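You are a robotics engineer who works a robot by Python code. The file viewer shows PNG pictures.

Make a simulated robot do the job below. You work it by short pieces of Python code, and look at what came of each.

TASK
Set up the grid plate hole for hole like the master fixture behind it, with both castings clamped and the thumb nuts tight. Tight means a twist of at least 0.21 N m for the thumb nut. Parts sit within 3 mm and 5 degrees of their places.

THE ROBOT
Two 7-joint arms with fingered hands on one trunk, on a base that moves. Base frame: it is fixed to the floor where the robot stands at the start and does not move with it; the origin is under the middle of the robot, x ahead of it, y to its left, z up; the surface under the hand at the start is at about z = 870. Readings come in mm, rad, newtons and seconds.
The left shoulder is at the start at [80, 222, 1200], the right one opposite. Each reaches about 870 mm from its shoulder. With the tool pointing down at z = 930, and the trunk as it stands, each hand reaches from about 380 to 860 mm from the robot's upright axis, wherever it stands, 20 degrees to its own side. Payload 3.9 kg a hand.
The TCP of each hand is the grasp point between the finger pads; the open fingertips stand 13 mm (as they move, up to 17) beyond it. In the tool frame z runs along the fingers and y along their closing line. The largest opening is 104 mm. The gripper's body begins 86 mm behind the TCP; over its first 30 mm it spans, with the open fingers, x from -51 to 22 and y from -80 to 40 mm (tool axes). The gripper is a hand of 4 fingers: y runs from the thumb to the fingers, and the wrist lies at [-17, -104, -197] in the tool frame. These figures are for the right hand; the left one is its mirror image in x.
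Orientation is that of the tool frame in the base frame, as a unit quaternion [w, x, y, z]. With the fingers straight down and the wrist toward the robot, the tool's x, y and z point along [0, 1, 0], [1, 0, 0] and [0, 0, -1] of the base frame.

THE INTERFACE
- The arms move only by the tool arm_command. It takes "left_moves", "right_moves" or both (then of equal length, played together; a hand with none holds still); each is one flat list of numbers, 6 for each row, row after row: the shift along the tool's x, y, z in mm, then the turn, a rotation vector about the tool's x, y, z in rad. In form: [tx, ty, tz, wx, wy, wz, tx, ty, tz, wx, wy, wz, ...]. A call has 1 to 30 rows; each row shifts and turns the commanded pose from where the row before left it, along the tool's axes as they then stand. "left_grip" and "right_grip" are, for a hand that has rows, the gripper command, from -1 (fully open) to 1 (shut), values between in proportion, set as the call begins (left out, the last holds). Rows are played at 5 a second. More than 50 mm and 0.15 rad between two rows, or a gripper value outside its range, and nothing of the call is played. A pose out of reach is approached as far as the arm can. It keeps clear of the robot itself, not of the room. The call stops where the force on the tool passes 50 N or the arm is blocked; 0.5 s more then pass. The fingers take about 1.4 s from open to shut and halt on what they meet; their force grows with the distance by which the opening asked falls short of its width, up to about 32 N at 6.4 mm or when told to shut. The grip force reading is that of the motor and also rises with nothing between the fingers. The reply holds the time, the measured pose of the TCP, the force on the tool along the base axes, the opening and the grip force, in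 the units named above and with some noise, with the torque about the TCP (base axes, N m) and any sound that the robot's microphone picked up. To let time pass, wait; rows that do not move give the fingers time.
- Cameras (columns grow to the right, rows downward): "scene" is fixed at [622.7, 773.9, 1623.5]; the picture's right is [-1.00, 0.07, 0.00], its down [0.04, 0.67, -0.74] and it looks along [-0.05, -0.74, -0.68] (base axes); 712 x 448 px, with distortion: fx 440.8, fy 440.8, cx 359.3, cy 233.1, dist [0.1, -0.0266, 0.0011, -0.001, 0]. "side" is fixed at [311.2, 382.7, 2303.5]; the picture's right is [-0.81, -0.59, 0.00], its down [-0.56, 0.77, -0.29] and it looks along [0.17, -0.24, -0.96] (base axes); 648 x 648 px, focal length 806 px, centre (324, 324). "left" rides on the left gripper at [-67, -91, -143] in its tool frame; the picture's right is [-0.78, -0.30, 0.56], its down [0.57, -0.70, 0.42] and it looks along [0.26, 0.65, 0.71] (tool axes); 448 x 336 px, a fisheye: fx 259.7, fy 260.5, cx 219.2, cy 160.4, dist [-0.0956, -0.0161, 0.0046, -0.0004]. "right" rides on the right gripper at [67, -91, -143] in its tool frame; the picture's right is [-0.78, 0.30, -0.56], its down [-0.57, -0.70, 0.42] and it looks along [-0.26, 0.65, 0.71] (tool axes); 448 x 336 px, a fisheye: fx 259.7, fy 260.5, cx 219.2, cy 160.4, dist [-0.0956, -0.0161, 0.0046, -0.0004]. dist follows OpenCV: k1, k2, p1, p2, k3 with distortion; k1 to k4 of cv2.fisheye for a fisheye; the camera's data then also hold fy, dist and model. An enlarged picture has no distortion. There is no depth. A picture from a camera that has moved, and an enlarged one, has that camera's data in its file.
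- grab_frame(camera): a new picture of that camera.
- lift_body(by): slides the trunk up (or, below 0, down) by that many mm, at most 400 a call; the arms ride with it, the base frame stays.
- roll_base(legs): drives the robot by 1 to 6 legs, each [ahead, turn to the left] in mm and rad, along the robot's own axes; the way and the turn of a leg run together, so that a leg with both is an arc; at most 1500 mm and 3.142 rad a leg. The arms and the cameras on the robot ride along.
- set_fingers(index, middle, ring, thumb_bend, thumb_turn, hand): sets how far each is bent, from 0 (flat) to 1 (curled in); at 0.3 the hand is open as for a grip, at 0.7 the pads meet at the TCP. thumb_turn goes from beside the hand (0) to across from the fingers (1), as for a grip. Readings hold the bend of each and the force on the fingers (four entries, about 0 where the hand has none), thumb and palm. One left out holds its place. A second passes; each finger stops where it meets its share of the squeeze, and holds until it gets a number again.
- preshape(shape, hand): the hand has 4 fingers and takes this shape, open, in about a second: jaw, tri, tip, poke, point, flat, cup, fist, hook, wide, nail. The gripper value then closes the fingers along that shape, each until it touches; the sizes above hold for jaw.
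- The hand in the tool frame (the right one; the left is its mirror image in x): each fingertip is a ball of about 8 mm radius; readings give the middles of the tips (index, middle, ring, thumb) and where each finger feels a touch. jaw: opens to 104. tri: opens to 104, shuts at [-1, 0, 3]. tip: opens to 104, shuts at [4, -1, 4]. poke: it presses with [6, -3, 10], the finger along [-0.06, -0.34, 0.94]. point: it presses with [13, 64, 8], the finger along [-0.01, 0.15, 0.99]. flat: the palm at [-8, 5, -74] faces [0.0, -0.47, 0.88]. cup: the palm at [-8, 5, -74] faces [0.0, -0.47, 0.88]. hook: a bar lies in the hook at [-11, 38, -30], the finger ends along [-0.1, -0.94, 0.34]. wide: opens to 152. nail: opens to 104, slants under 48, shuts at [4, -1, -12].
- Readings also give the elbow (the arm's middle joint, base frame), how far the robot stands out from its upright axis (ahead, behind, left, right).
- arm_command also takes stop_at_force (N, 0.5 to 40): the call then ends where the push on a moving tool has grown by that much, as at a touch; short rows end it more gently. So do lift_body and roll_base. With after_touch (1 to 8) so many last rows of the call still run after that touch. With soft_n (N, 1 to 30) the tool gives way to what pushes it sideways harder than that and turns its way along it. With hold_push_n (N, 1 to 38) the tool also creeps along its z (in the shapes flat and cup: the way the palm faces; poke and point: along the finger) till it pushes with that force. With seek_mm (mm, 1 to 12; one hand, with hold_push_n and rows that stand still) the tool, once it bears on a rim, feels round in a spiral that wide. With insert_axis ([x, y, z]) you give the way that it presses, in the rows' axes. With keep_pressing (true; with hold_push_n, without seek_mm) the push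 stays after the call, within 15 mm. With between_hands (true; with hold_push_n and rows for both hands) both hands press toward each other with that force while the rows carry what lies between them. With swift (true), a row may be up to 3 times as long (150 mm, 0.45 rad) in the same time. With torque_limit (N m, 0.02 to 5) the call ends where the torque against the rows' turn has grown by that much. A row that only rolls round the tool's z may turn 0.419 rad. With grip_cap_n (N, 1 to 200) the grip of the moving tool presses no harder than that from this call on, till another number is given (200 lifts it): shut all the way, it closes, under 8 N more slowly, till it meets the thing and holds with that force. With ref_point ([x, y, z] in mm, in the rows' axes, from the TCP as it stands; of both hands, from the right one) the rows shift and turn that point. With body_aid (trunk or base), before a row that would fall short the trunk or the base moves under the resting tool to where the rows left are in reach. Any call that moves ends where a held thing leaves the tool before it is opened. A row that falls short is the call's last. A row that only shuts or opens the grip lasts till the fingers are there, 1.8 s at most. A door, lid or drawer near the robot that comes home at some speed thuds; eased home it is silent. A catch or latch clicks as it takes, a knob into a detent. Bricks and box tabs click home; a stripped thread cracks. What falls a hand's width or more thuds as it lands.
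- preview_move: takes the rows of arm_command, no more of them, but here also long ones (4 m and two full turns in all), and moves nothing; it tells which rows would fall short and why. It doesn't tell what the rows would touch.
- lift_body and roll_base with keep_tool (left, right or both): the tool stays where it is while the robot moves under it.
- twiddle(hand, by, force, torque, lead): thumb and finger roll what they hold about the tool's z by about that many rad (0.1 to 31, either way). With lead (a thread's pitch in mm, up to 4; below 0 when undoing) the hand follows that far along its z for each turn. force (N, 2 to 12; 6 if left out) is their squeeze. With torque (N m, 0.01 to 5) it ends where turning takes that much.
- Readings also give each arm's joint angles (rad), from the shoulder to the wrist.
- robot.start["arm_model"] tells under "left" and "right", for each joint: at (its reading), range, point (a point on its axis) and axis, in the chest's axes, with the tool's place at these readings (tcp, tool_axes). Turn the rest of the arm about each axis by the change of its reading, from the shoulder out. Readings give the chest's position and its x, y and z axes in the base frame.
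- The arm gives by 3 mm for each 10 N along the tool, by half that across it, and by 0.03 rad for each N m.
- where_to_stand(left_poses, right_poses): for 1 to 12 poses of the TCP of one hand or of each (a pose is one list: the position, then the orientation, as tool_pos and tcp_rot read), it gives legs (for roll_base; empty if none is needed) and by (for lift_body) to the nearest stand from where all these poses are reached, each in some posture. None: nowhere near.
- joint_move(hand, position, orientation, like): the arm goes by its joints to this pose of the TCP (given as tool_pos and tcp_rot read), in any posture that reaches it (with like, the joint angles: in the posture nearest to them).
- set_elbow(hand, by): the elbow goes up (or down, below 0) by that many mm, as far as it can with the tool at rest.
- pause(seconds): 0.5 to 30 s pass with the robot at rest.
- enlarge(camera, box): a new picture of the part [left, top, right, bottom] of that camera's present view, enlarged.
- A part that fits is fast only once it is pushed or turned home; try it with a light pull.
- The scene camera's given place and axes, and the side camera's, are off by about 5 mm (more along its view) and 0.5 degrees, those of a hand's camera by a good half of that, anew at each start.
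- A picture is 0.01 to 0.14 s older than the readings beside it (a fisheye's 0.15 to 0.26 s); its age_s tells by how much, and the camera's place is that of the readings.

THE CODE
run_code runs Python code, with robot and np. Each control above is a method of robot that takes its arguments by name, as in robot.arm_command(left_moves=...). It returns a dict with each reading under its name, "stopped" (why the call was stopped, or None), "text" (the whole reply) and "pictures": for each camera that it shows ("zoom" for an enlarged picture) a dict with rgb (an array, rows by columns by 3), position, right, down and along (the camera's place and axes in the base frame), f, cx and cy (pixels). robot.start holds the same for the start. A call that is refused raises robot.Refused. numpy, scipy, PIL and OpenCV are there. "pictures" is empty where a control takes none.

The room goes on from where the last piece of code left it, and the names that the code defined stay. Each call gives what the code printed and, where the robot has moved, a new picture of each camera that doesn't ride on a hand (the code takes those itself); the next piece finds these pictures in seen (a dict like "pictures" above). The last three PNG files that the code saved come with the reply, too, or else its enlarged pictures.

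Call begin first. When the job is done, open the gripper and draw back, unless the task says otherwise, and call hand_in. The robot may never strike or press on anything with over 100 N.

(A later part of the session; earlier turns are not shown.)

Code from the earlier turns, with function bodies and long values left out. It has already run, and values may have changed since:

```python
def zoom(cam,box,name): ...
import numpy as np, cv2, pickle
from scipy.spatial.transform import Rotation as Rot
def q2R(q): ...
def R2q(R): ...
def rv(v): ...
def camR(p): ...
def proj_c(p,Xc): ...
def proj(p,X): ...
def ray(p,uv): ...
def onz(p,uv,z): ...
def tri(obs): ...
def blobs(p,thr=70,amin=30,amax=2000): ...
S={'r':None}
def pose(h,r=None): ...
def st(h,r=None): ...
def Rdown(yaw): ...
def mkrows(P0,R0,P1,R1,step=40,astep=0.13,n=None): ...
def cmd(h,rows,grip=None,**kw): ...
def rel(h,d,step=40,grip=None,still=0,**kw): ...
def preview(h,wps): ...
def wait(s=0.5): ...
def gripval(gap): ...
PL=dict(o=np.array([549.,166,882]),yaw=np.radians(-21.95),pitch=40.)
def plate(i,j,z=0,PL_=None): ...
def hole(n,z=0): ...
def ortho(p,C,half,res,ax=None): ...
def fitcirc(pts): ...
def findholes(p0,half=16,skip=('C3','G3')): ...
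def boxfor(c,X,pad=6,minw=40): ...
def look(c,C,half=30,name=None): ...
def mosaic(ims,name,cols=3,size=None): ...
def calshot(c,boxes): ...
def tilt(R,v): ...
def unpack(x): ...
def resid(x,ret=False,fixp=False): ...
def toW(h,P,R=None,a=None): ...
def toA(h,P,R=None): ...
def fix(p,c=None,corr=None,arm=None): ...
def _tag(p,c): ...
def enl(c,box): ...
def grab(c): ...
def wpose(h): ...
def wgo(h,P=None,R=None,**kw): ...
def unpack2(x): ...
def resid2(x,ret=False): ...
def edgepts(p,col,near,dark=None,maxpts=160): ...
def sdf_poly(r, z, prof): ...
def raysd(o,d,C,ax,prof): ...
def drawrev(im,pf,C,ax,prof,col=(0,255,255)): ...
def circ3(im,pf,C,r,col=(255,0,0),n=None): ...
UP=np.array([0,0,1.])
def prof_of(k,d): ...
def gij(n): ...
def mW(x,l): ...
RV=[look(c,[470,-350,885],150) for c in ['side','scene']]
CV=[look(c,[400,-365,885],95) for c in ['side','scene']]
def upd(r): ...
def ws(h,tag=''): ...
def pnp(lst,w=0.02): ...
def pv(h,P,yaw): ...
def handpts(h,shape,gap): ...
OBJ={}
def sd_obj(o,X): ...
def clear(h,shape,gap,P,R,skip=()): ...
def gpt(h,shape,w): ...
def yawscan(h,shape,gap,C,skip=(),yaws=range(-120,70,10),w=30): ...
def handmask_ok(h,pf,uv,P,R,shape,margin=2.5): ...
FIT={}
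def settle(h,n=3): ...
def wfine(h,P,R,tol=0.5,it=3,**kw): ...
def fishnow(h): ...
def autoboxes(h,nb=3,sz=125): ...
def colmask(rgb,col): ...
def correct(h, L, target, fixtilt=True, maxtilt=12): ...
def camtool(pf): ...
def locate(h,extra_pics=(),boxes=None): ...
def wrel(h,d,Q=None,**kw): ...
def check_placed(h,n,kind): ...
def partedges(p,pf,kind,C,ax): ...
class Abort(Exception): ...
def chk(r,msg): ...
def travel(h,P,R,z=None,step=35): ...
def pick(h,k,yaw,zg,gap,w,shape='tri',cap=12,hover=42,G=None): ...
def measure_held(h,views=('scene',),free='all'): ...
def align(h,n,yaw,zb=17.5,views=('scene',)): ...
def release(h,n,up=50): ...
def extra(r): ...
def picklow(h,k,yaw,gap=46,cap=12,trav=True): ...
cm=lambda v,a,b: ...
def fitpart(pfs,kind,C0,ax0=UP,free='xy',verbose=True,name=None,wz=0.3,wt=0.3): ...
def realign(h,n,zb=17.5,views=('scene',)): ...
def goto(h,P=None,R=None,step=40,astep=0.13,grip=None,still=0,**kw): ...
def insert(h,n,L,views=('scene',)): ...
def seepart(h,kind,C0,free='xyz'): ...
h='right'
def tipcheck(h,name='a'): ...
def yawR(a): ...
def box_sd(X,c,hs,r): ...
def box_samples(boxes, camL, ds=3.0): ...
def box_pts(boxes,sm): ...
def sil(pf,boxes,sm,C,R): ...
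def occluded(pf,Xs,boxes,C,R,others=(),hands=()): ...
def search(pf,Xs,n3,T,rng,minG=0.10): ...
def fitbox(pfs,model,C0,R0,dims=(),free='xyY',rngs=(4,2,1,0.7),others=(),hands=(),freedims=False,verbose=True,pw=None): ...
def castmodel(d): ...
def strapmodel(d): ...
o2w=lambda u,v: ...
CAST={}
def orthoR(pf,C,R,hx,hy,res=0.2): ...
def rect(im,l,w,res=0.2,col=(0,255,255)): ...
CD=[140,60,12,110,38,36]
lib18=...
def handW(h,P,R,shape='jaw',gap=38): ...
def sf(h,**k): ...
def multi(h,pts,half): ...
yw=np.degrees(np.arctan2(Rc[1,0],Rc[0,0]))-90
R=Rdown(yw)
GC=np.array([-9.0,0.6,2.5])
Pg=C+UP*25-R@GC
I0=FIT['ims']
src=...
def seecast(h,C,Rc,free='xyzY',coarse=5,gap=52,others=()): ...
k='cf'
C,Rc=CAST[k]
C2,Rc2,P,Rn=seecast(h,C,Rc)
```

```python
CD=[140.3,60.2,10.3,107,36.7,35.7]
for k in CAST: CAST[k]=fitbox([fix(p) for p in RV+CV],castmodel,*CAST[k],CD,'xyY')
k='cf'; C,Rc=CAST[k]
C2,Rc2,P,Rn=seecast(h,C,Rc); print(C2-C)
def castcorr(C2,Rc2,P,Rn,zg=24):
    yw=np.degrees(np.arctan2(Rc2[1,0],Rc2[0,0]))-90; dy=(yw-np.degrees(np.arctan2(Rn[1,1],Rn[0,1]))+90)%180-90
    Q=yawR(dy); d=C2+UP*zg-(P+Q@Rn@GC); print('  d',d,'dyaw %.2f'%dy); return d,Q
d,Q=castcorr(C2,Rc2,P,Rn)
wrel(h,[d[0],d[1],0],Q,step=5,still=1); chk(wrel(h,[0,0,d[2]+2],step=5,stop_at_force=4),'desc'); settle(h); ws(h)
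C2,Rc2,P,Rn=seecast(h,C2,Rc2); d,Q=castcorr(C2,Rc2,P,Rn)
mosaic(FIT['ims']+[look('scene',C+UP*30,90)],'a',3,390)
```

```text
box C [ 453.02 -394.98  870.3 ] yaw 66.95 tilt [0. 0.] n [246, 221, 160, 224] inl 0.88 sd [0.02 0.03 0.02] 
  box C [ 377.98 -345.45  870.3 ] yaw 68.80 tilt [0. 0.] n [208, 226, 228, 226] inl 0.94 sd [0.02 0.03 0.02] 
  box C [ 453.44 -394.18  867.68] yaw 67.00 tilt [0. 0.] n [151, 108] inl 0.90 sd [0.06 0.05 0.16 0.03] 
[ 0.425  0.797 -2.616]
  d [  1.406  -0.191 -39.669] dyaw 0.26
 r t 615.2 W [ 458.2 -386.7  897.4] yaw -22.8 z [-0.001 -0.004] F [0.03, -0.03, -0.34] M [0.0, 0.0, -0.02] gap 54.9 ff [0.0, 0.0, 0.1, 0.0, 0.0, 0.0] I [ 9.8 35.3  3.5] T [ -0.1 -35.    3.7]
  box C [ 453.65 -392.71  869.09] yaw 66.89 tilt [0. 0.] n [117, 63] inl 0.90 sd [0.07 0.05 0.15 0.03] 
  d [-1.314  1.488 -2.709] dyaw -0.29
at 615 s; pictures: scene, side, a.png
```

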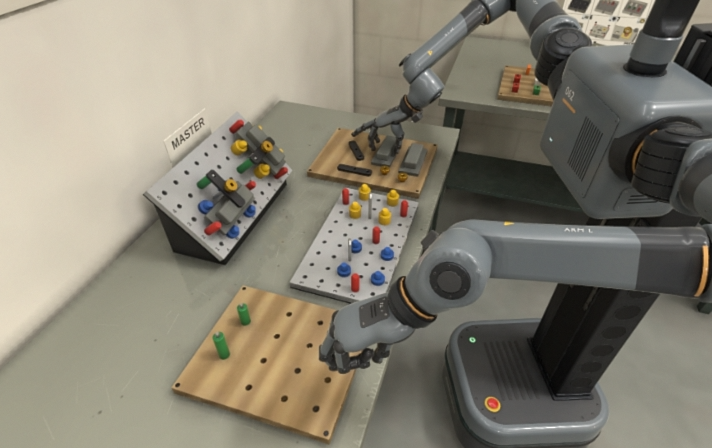

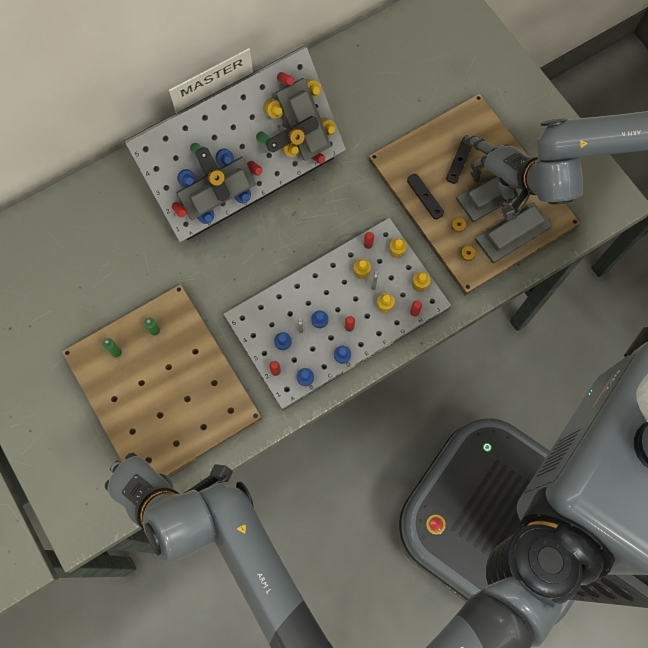

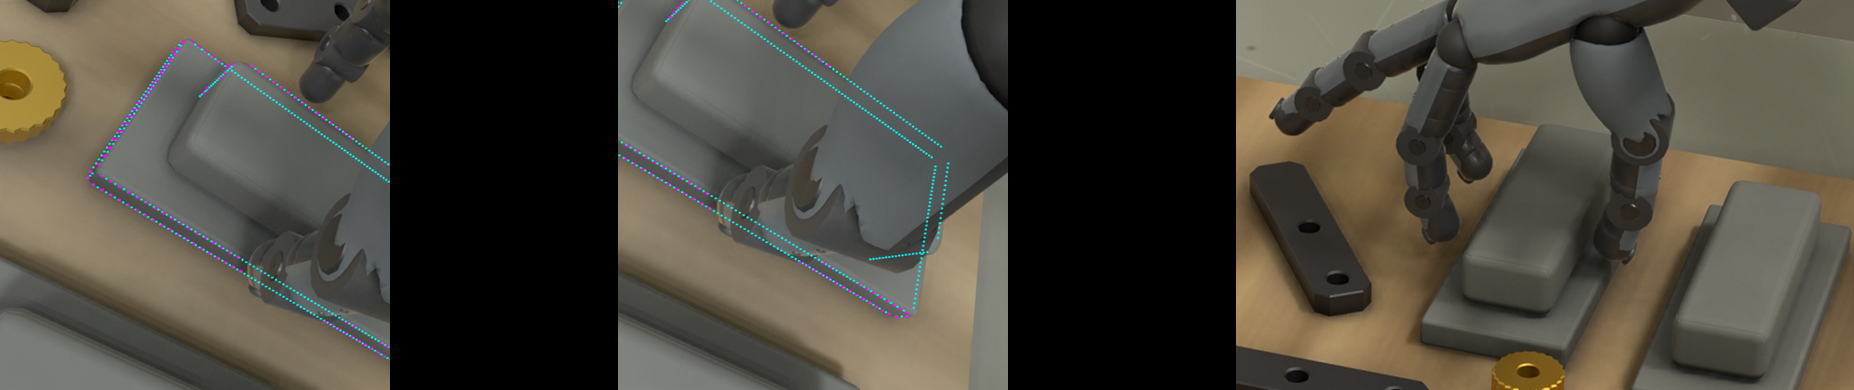

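```python
wrel(h,[0.7*d[0],0.7*d[1],-1.5],step=3,still=2)
sf(h,index=0.7,ring=0.7,thumb_bend=0.7); wait(1); ws(h); print(S['r']['right_fingertips'],S['r']['right_grip_force'])
C2,Rc2,P,Rn=seecast(h,C2,Rc2,'xyzRPY',gap=37); print(Rn.T@(C2-P))
r=wrel(h,[0,0,7],step=1.5,still=4); ws(h); print(S['r']['right_fingertips'])
C3,Rc3,P,Rn=seecast(h,C2+UP*5,Rc2,'xyzRPY',gap=37); print(Rn.T@(C3-P))
mosaic(FIT['ims']+[look('scene',C+UP*30,90)],'a',3,390)
```

```text
sf {'index': 0.7, 'ring': 0.7, 'thumb_bend': 0.7} [0.49, 0.0, 0.54, 0.73, 0.98] [[8.9, 31.1, 8.6], [-10.8, 105.7, -18.7], [-32.5, 26.6, 5.1], [4.5, -18.3, 6.6]] ff [9.1, 0.0, 8.6, 0.0, 16.7, 0.0] F [1.0, -0.6, 4.4] [-0.07, -0.06, 0.15]
 r t 618.2 W [ 457.6 -385.6  897.4] yaw -22.5 z [ 0.003 -0.006] F [0.33, -1.04, 4.36] M [-0.06, -0.07, 0.18] gap 34.9 ff [9.1, 0.0, 8.5, 0.1, 16.7, 0.0] I [ 8.9 31.1  8.6] T [  4.5 -18.3   6.6]
[[8.9, 31.1, 8.6], [-10.8, 105.7, -18.7], [-32.5, 26.6, 5.1], [4.5, -18.3, 6.6]] 17.2
  box C [ 456.75 -393.68  877.01] yaw 62.62 tilt [-4.8   6.93] n [93, 53] inl 0.59 sd [0.19 0.12 0.44 0.46 0.3  0.15] 
[-7.847  2.055 21.811]
 r t 620.0 W [ 457.6 -387.7  899.5] yaw -22.9 z [-0.003 -0.001] F [0.15, 0.23, -5.05] M [0.03, 0.0, -0.01] gap 35.0 ff [9.8, 0.0, 7.0, 0.1, 16.8, 0.0] I [ 8.9 31.1  8.6] T [  4.6 -18.7   5.6]
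[[8.9, 31.1, 8.6], [-10.8, 105.7, -18.7], [-32.1, 25.2, 5.2], [4.6, -18.7, 5.6]]
  box C [ 456.94 -395.23  875.43] yaw 59.82 tilt [-3.59  5.01] n [101, 69] inl 0.69 sd [0.21 0.1  0.56 0.5  0.33 0.19] 
[-7.102  2.758 25.313]
at 620 s; pictures: scene, side, a.png
```

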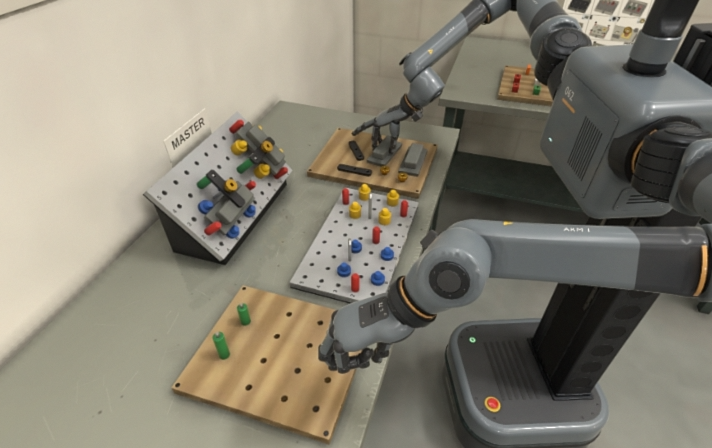

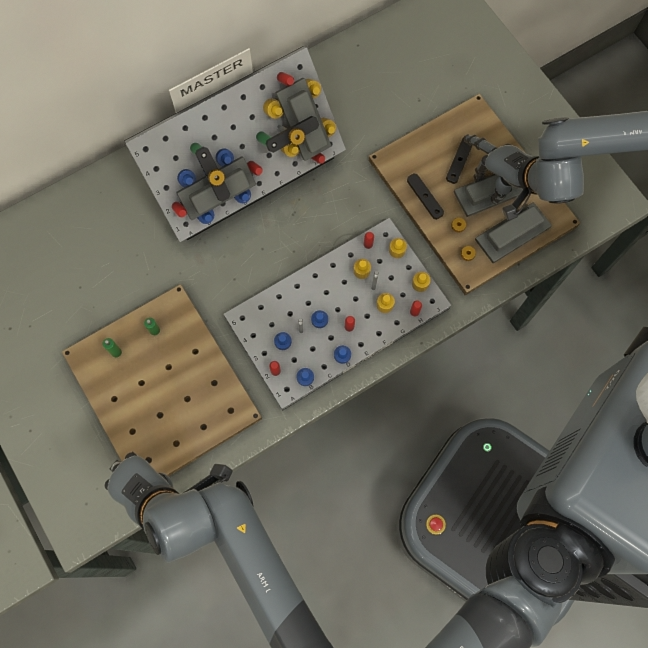

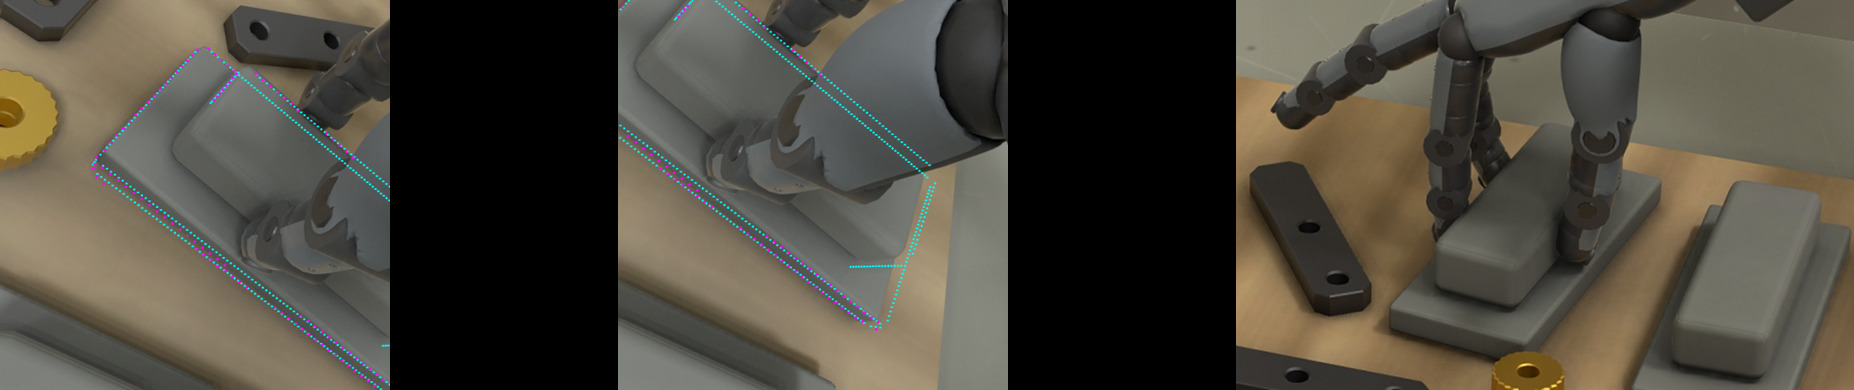

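```python
for i in range(2):
    C3,Rc3,P,Rn=seecast(h,CAST['cf'][0]+[2,0,3],yawR(58.5),'xyzY',gap=37); C3,Rc3,P,Rn=seecast(h,C3,Rc3,'xyzRPY',gap=37,coarse=0); print(Rn.T@(C3-P)); I0=FIT['ims']
    q=fix(look('scene',C3+UP*20,90)); fitbox([q],castmodel,C3,Rc3,CD,'xyzRPY',coarse=3,hands=[handW(h,P,Rn)],pw=[0.02,0.3,0.02,0.3,0.1,0.02]); 
    if i==0: wait(4); ws(h); print(S['r']['right_fingertips'])
mosaic(I0+FIT['ims'],'a',2,520)
```

```text
box C [ 459.   -395.69  869.87] yaw 59.20 tilt [0. 0.] n [102, 62] inl 0.93 sd [0.11 0.08 0.27 0.03] 
  box C [ 459.09 -395.76  870.14] yaw 59.03 tilt [-0.41  0.7 ] n [97, 65] inl 0.95 sd [0.1  0.08 0.24 0.25 0.18 0.1 ] 
[-6.745  4.949 30.602]
  box C [ 457.82 -400.68  868.47] yaw 59.41 tilt [-0.38 -0.53] n [152] inl 0.94 sd [0.21 1.28 0.81 0.1  0.12 0.06] 
 r t 624.0 W [ 457.7 -387.6  899.5] yaw -22.9 z [-0.003 -0.001] F [0.04, 0.12, -5.3] M [0.03, -0.02, 0.02] gap 35.0 ff [9.6, 0.0, 7.0, 0.0, 16.9, 0.0] I [ 8.9 31.1  8.6] T [  4.6 -18.7   5.6]
[[8.9, 31.1, 8.6], [-10.8, 105.7, -18.7], [-32.1, 25.2, 5.2], [4.6, -18.7, 5.6]]
  box C [ 458.5  -395.27  871.24] yaw 59.23 tilt [0. 0.] n [103, 63] inl 0.93 sd [0.12 0.08 0.3  0.03] 
  box C [ 458.7  -395.49  871.32] yaw 58.98 tilt [-0.64  1.05] n [98, 66] inl 0.96 sd [0.11 0.09 0.21 0.28 0.14 0.11] 
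[-6.786  4.464 29.341]
  box C [ 457.83 -400.42  868.65] yaw 59.34 tilt [-0.29 -0.4 ] n [152] inl 0.94 sd [0.22 1.34 0.85 0.1  0.12 0.07]
at 624 s; pictures: scene, side, a.png
```

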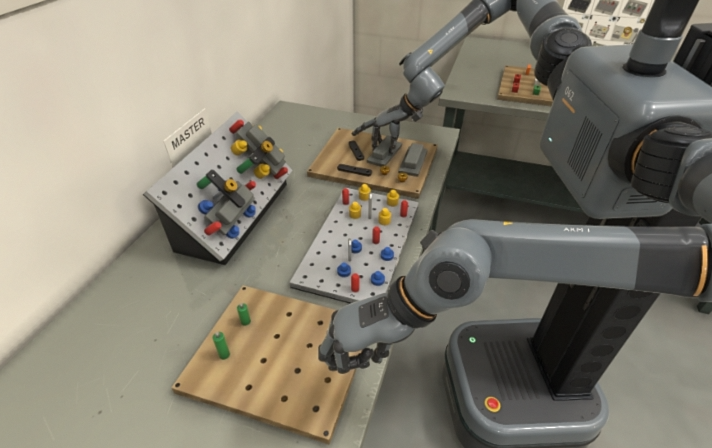

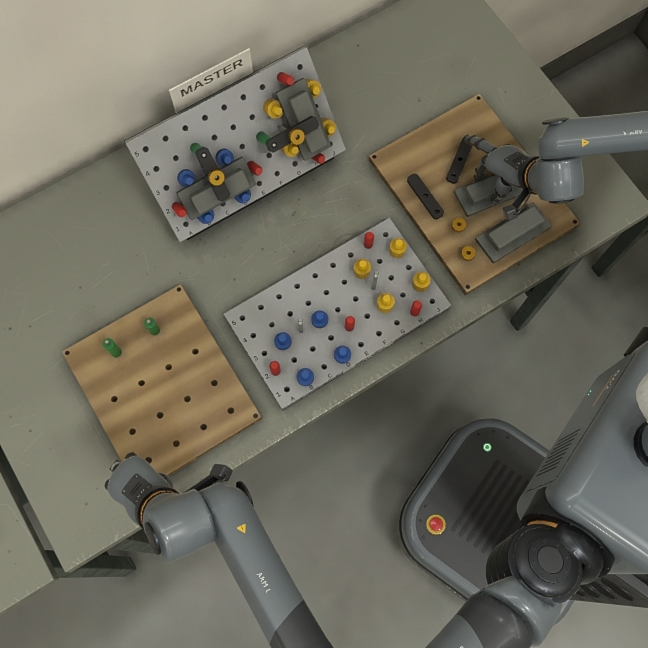

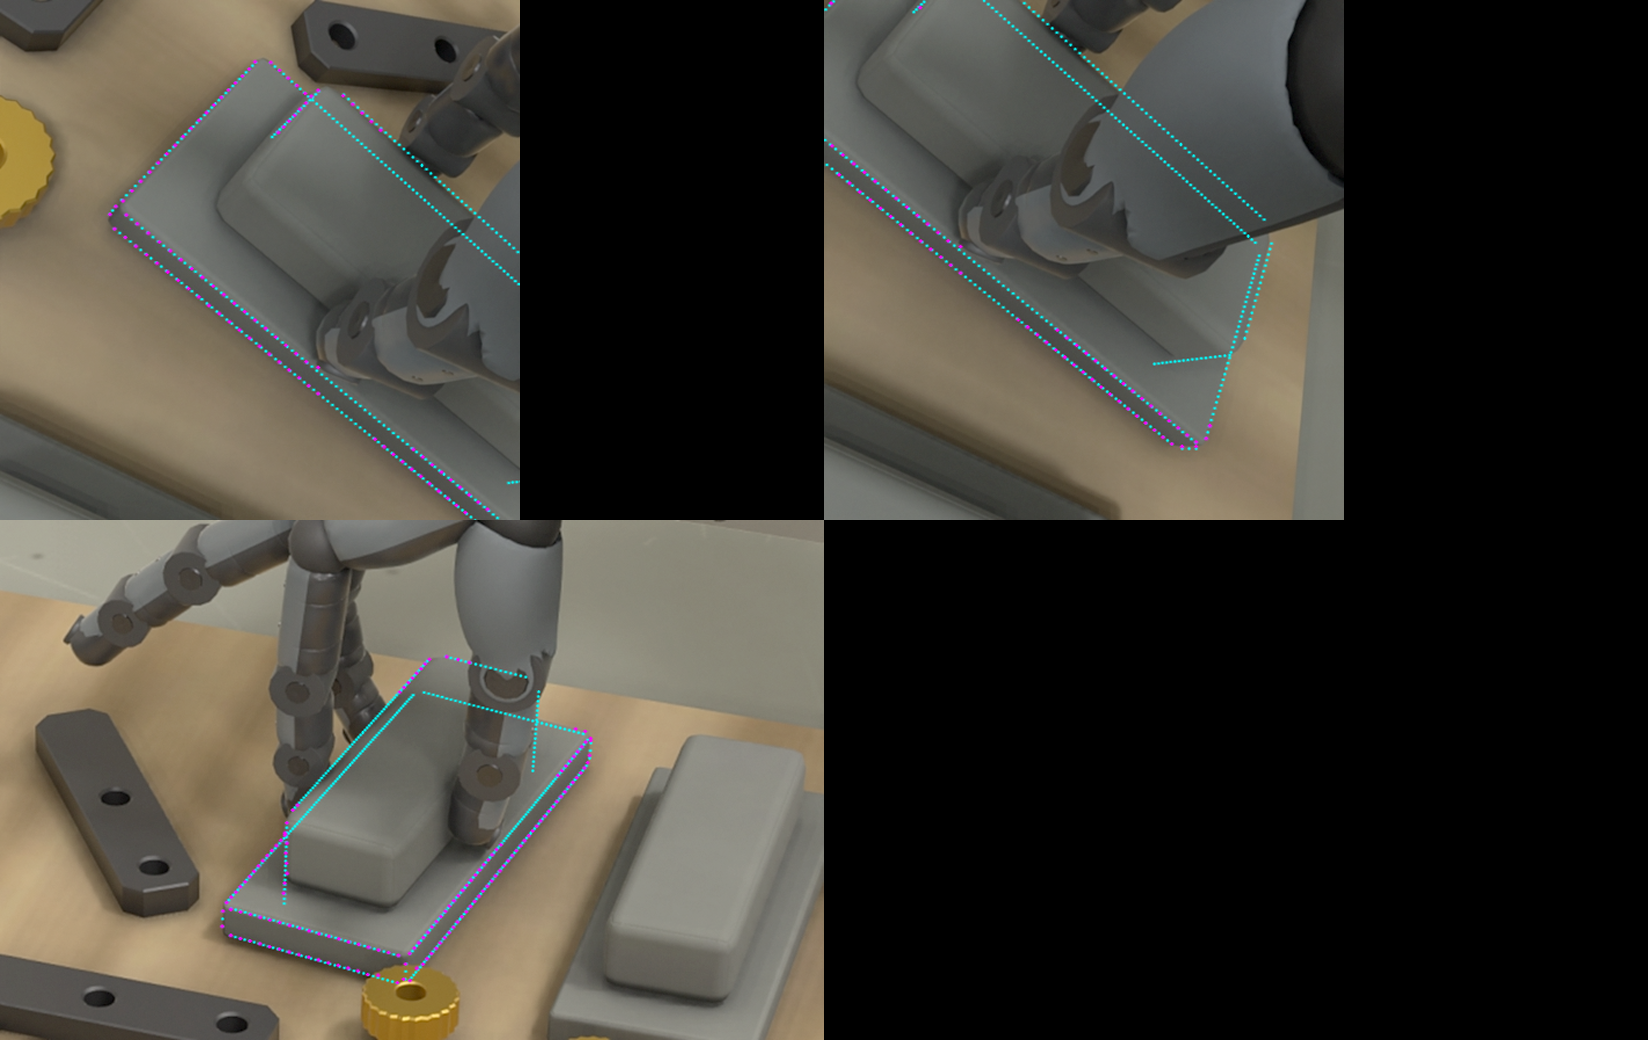

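```python
chk(wrel(h,[0,0,30],step=5,still=3),'up'); ws(h); print(S['r']['right_fingertips'])
C3,Rc3,P,Rn=seecast(h,C3+UP*30,Rc3,'xyzY',gap=37); C3,Rc3,P,Rn=seecast(h,C3,Rc3,'xyzRPY',gap=37,coarse=0)
HB=dict(c=Rn.T@(C3-P),R=Rn.T@Rc3); print(HB['c'],np.degrees(Rot.from_matrix(HB['R']@np.diag([1,-1,-1.])).as_rotvec()))
PYAW=np.degrees(PL['yaw'])
Ct=hole('C2',12); Rt=yawR(PYAW+90)
R=Rdown(np.degrees(np.arctan2(*(Rt@HB['R'].T)[[1,0],1]))); Pt=Ct-R@HB['c']; print(Pt,pv(h,Pt,np.degrees(np.arctan2(R[1,1],R[0,1]))))
travel(h,Pt,R,z=1015,step=25); ws(h); chk(wgo(h,Pt+UP*68,R,step=10,still=3),'down'); ws(h); print(S['r']['right_fingertips'],S['r']['right_elbow'])
lib19=r'''
def measure_box(h,model,dims,pts,half,shalf,views=('scene',),gap=37,shape='jaw',coarse=3,pw=None):
    P,Rn=wpose(h); C0=P+Rn@HB['c']; R0=Rn@HB['R']; ps=multi(h,[C0+R0@np.array(x,float) for x in pts],half); L=locate(h,ps)
    C0=L['P']+L['R']@HB['c']; R0=L['R']@HB['R']; pfs=[L['app'](p) for p in ps]+[fix(look(c,C0+UP*12,shalf)) for c in views]
    oth=[o for o in OBJ.values() if np.linalg.norm(o[1][:2]-C0[:2])<220]
    C,R=fitbox(pfs,model,C0,R0,dims,'xyzRPY',hands=[handW(h,L['P'],L['R'],shape,gap)],others=oth,coarse=coarse,pw=pw)
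    HB.update(c=L['R'].T@(C-L['P']),R=L['R'].T@R); L.update(C=C,Rb=R,pfs=pfs); print('  in tool',HB['c']); return L
def boxerr(L,Ct,Rt):
    e=Ct-L['C']; w=Rot.from_matrix(Rt@L['Rb'].T).as_rotvec(); print('  err(part axes)',(Rt.T@e).round(2),'rot deg',np.degrees(Rt.T@w).round(2)); return e,w
def boxcorr(h,L,Ct,Rt,g=1,gw=1,**kw):
    e=Ct-L['C']; w=Rot.from_matrix(Rt@L['Rb'].T).as_rotvec(); Q=rv(w*gw); e=np.r_[g*e[:2],e[2]]
    return wrel(h,e+Q@(L['P']-L['C'])-(L['P']-L['C']),Q,**{**dict(step=3,astep=0.015,still=3),**kw})
'''
open('lib19.py','w').write(lib19); exec(lib19)
mcast=lambda **k: measure_box(h,castmodel,CD,[[35,0,15],[-15,0,15]],62,90,**k)
L=mcast(); boxerr(L,Ct,Rt); mosaic(FIT['ims'],'a',2,520)
```

```text
r t 626.1 W [ 457.5 -387.1  932.2] yaw -22.9 z [-0.003 -0.001] F [-0.05, 0.04, -5.34] M [0.06, 0.0, -0.01] gap 34.9 ff [9.9, 0.0, 7.0, 0.0, 16.8, 0.1] I [ 8.9 31.1  8.6] T [  4.6 -18.7   5.6]
[[8.9, 31.1, 8.6], [-10.8, 105.7, -18.7], [-32.1, 25.2, 5.2], [4.6, -18.7, 5.6]]
  box C [ 460.38 -395.14  901.91] yaw 58.84 tilt [-0.63  1.05] n [101, 64] inl 0.96 sd [0.14 0.09 0.33 0.03] 
  box C [ 460.44 -395.17  901.9 ] yaw 59.02 tilt [-1.07  0.81] n [98, 66] inl 0.95 sd [0.11 0.08 0.22 0.25 0.14 0.1 ] 
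[-6.674  4.987 30.301] [-1.433 -0.051  8.213]
[550.989  76.396 912.579] every row is in reach
 r t 631.9 W [ 548.7   75.9 1013.4] yaw -13.7 z [-0.001 -0.003] F [-0.3, 0.0, -5.1] M [0.06, 0.04, -0.01] gap 35.0 ff [10.0, 0.0, 6.7, 0.0, 16.7, 0.0] I [ 8.9 31.1  8.6] T [  4.6 -18.7   5.6]
 r t 633.4 W [552.8  78.  980.3] yaw -13.7 z [-0.001 -0.003] F [0.1, 0.43, -5.19] M [0.06, 0.0, 0.04] gap 35.0 ff [10.1, 0.0, 6.6, 0.1, 16.7, 0.0] I [ 8.9 31.1  8.6] T [  4.6 -18.7   5.6]
[[8.9, 31.1, 8.6], [-10.8, 105.7, -18.7], [-32.1, 25.3, 4.5], [4.6, -18.7, 5.6]] [373.2, -230.7, 1281.8]
  locate n 23 rms 0.048 dTCP [-0.  -1.  -1.4] drot [0.27 0.   0.1 ]
  box C [555.8   70.68 949.72] yaw 67.57 tilt [-0.1  -1.14] n [97, 64, 131] inl 0.84 sd [0.08 0.06 0.14 0.11 0.12 0.06] 
  in tool [-6.094  3.828 29.468]
  err(part axes) [ -2.4    0.71 -67.44] rot deg [-0.34  1.1   0.42]
at 633 s; pictures: scene, side, a.png
```

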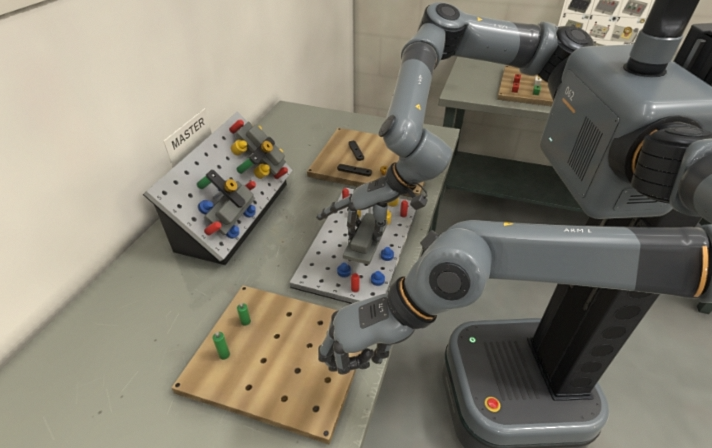

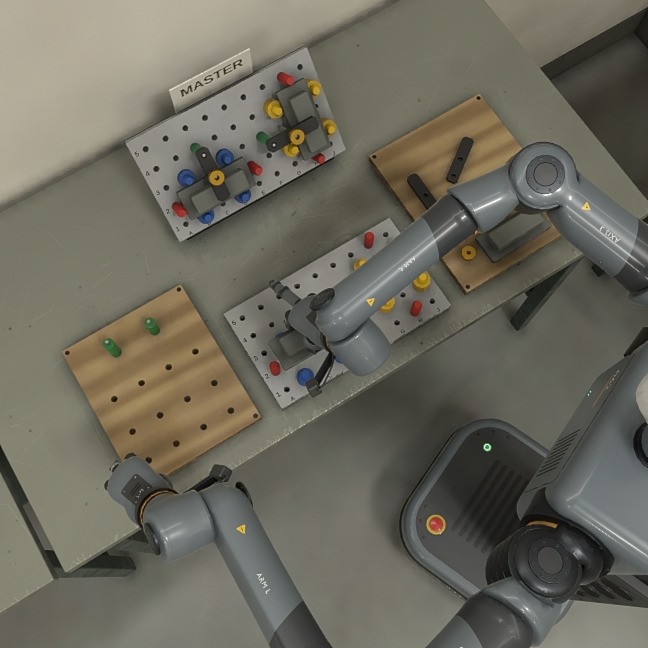

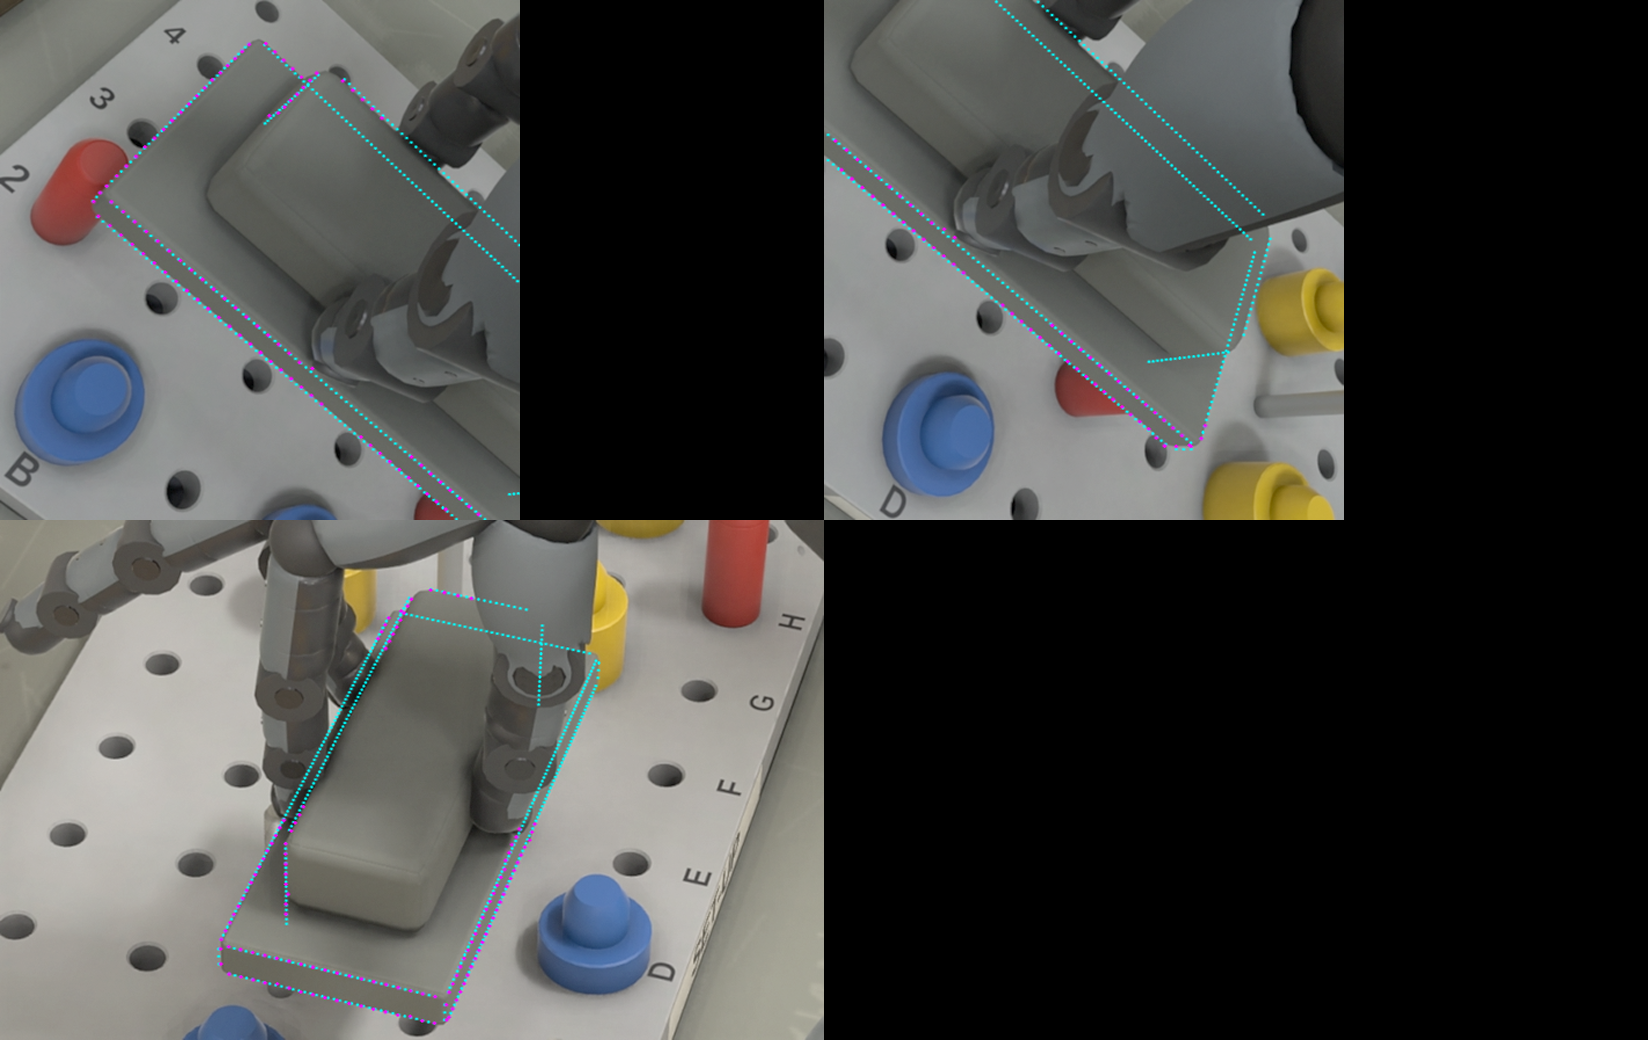

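```python
def boxalign(h,meas,Ct,Rt,dz,tol=0.5,atol=0.5,L=None,it=4):
    for i in range(it):
        if L is None or i>0: L=meas()
        e,w=boxerr(L,Ct+UP*dz,Rt); exy=np.linalg.norm(e[:2]); a=np.degrees(w)
        if exy<tol and abs(e[2])<2.5 and abs(a[2])<atol and np.hypot(*a[:2])<2*atol: return L
        if exy>8 or np.abs(a).max()>8: raise Abort('big error')
        if i<it-1: boxcorr(h,L,Ct+UP*(dz if abs(e[2])>2 else dz-e[2]),Rt,g=1 if exy>1.8 else 0.6)
    return L
boxcorr(h,L,Ct+UP*64,Rt); chk(wrel(h,[0,0,-26],step=2.5,stop_at_force=3),'d1'); settle(h); ws(h)
L=boxalign(h,mcast,Ct,Rt,38); ws(h); mosaic(FIT['ims'],'a',2,450)
chk(wrel(h,[0,0,Ct[2]+17-L['C'][2]],step=1.5,stop_at_force=3),'d2'); settle(h,4); ws(h)
L=mcast(); boxerr(L,Ct,Rt); mosaic(FIT['ims'],'b',2,450)
```

```text
r t 638.1 W [549.9  76.9 951.3] yaw -13.2 z [-0.004 -0.015] F [-0.19, -0.13, -5.3] M [0.06, 0.0, -0.02] gap 35.0 ff [10.2, 0.0, 6.6, 0.0, 16.7, 0.0] I [ 8.9 31.1  8.6] T [  4.6 -18.7   5.6]
  locate n 18 rms 0.045 dTCP [ 0.4 -0.8 -1.4] drot [0.26 0.01 0.07]
  box C [553.53  68.91 921.02] yaw 67.98 tilt [-0.59 -0.13] n [96, 64, 128] inl 0.91 sd [0.07 0.06 0.12 0.09 0.13 0.05] 
  in tool [-6.101  4.199 29.604]
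  err(part axes) [ 0.1  -0.72 -0.74] rot deg [0.5  0.34 0.02]
  locate n 16 rms 0.039 dTCP [ 0.5 -0.3 -0. ] drot [ 0.22 -0.07  0.18]
  box C [553.42  67.92 920.87] yaw 67.89 tilt [0.46 0.26] n [94, 63, 127] inl 0.90 sd [0.07 0.1  0.14 0.08 0.13 0.05] 
  in tool [-5.974  3.978 29.482]
  err(part axes) [ 1.06 -0.46 -0.59] rot deg [-0.33 -0.41  0.1 ]
  locate n 14 rms 0.037 dTCP [ 0.5 -0.6 -2.9] drot [0.27 0.1  0.05]
  box C [553.57  68.11 920.69] yaw 67.94 tilt [-0.27  0.24] n [94, 64, 127] inl 0.91 sd [0.07 0.06 0.12 0.09 0.13 0.05] 
  in tool [-6.059  4.116 29.566]
  err(part axes) [ 0.82 -0.39 -0.41] rot deg [ 0.34 -0.12  0.05]
  locate n 19 rms 0.034 dTCP [-2.1 -1.7 -0.5] drot [ 0.27 -0.    0.03]
  box C [555.1   68.58 919.71] yaw 68.26 tilt [-1.04 -0.97] n [98, 63, 128] inl 0.92 sd [0.12 0.06 0.26 0.2  0.14 0.09] 
  in tool [-6.126  5.185 31.343]
  err(part axes) [-0.19  0.85  0.57] rot deg [ 0.6   1.28 -0.25]
 r t 640.8 W [552.4  77.8 949.2] yaw -13.2 z [-0.005 -0.014] F [0.17, 0.51, -5.38] M [0.05, 0.03, 0.0] gap 35.0 ff [10.2, 0.1, 6.7, 0.1, 16.7, 0.0] I [ 8.9 31.1  8.6] T [  4.6 -18.7   5.6]
 r t 644.8 W [551.8  77.4 929.4] yaw -13.2 z [-0.005 -0.014] F [0.1, 0.19, -5.21] M [0.06, 0.03, 0.01] gap 35.0 ff [10.2, 0.0, 6.7, 0.0, 16.7, 0.0] I [ 8.9 31.1  8.6] T [  4.6 -18.7   5.6]
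  locate n 23 rms 0.045 dTCP [ 0.2  0.5 -1.7] drot [0.31 0.01 0.02]
  box C [554.98  68.77 899.25] yaw 67.91 tilt [-0.38 -0.39] n [94, 65, 113] inl 0.87 sd [0.07 0.05 0.13 0.09 0.13 0.05] 
  in tool [-6.084  4.136 29.633]
  err(part axes) [ -0.32   0.67 -16.97] rot deg [0.2  0.5  0.09]
at 645 s; pictures: scene, side, a.png, b.png
```

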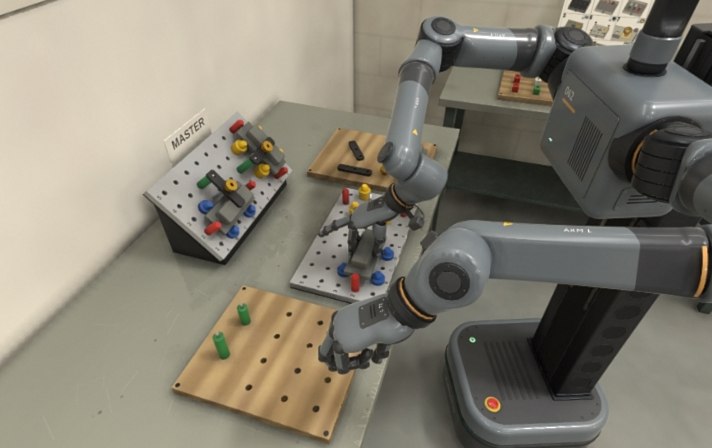

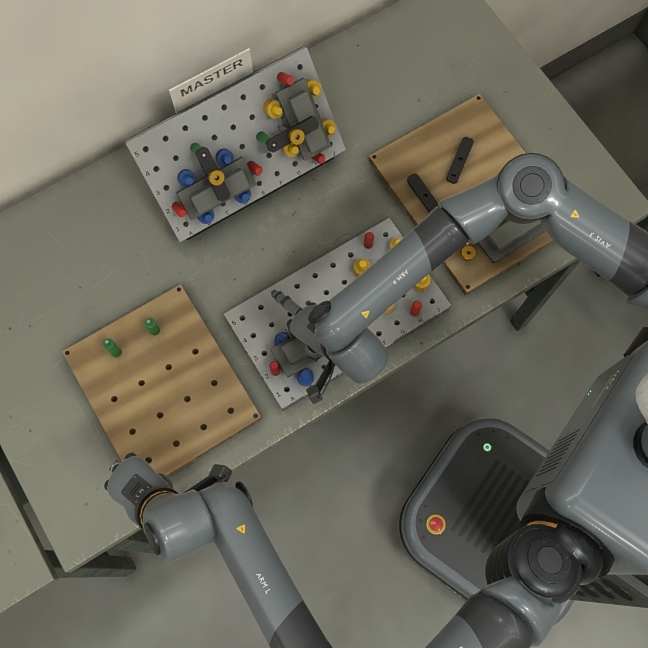

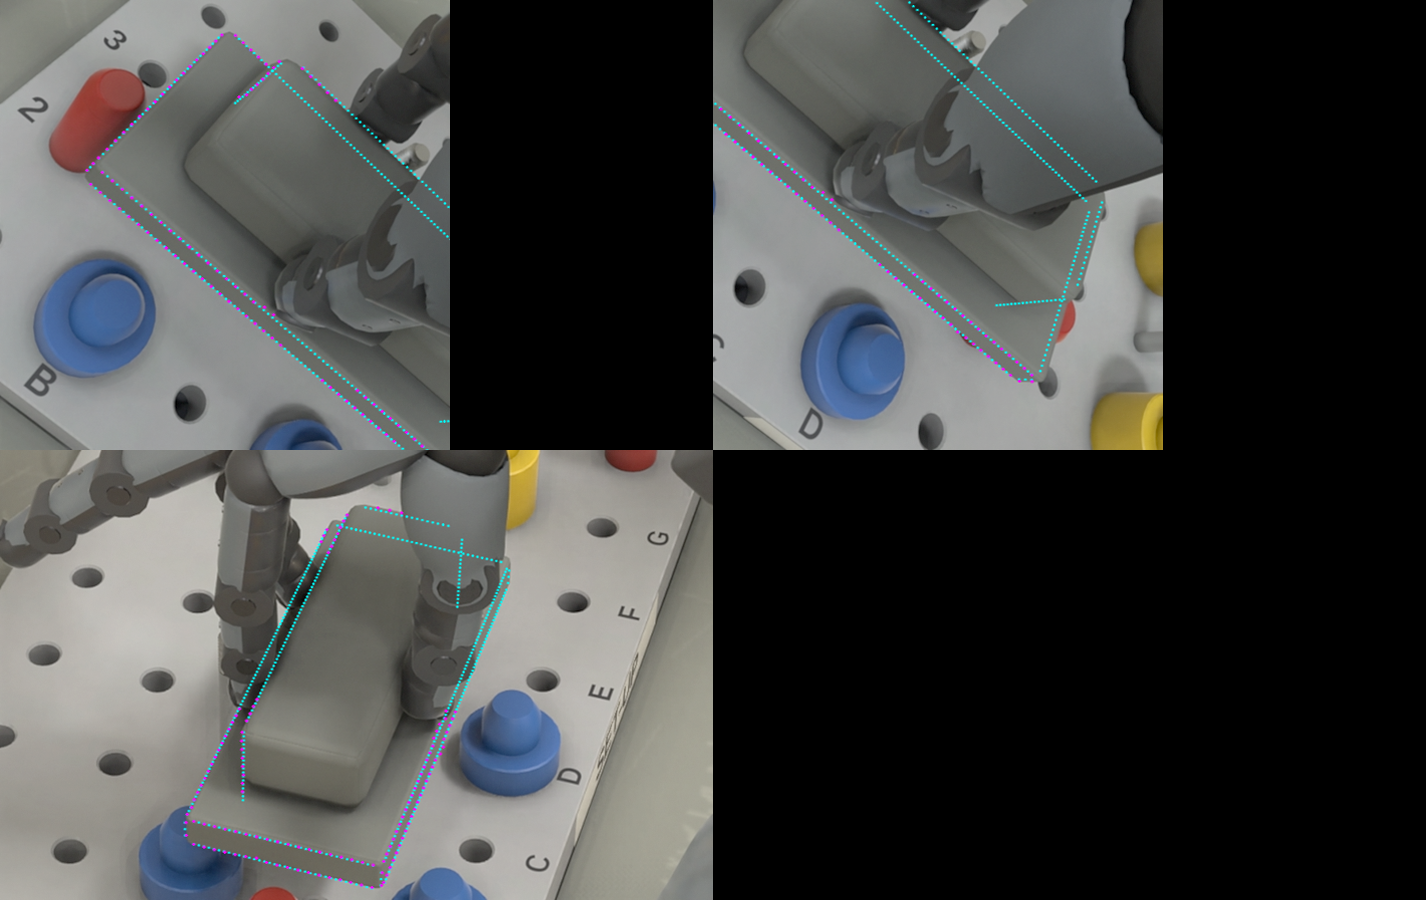

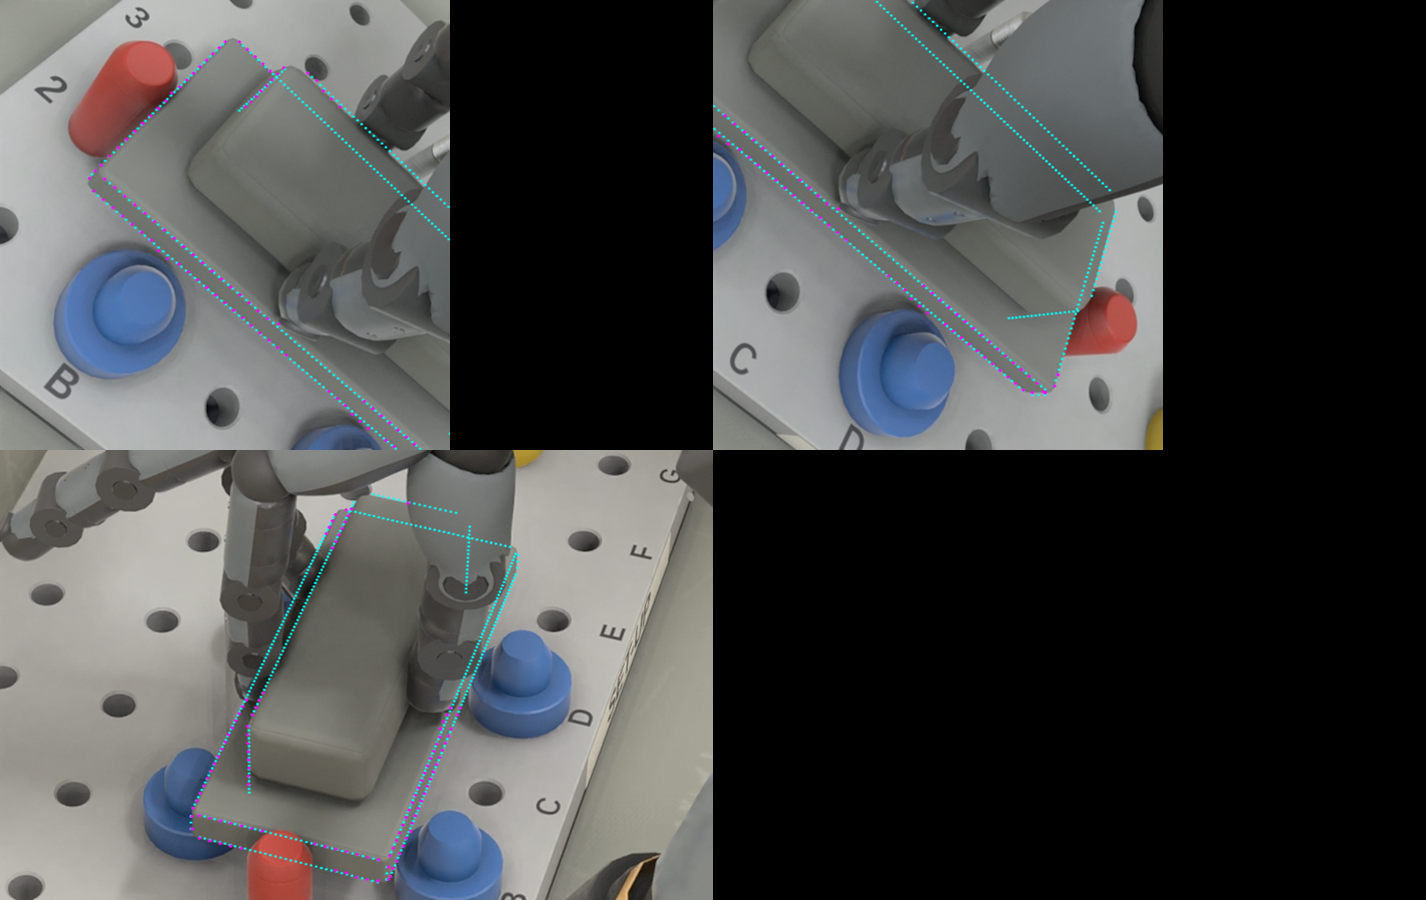

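```python
e=Ct-L['C']; wrel(h,[0.5*e[0],0.5*e[1],-2],step=2,still=1)
r=wrel(h,[0,0,-21],step=1.2,stop_at_force=6); settle(h,4); ws(h)
L=mcast(); e,w=boxerr(L,Ct,Rt); mosaic(FIT['ims'],'a',2,450)
if abs(e[2])<1.3:
    sf(h,index=0.46,ring=0.48,thumb_bend=0.5); wait(0.5); ws(h)
    chk(wrel(h,[0,0,60],step=4,stop_at_force=3),'up'); settle(h); ws(h)
    ps=multi(h,[Ct+Rt@[35,0,15],Ct+Rt@[-25,0,15]],65); Lc=locate(h,ps)
    C,R=fitbox([Lc['app'](p) for p in ps]+[fix(look('scene',Ct+UP*12,90))],castmodel,Ct,Rt,CD,'xyzRPY',hands=[handW(h,Lc['P'],Lc['R'],'jaw',55)],others=list(OBJ.values()),coarse=2); print(Rt.T@(C-Ct)); mosaic(FIT['ims'],'b',2,450)
```

```text
STOPPED stopped in row 16 (right hand): the force on the tool changed by as mu
 r t 650.8 W [552.2  75.6 913.4] yaw -13.2 z [-0.002 -0.014] F [-0.44, -0.05, -3.58] M [-0.03, 0.02, 0.02] gap 35.0 ff [10.2, 0.0, 6.9, 0.0, 17.2, 0.1] I [ 8.9 31.1  8.6] T [  5.6 -18.4   6.1]
  locate n 19 rms 0.052 dTCP [-0.4 -2.2 -1.3] drot [ 0.22 -0.05 -0.  ]
  box C [554.75  67.94 883.8 ] yaw 67.67 tilt [-0.39  0.26] n [88, 53, 107] inl 0.89 sd [0.07 0.07 0.17 0.12 0.13 0.06] 
  in tool [-6.274  4.047 29.296]
  err(part axes) [ 0.54  0.76 -1.52] rot deg [ 0.46 -0.09  0.33]
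at 651 s; pictures: scene, side, a.png
```

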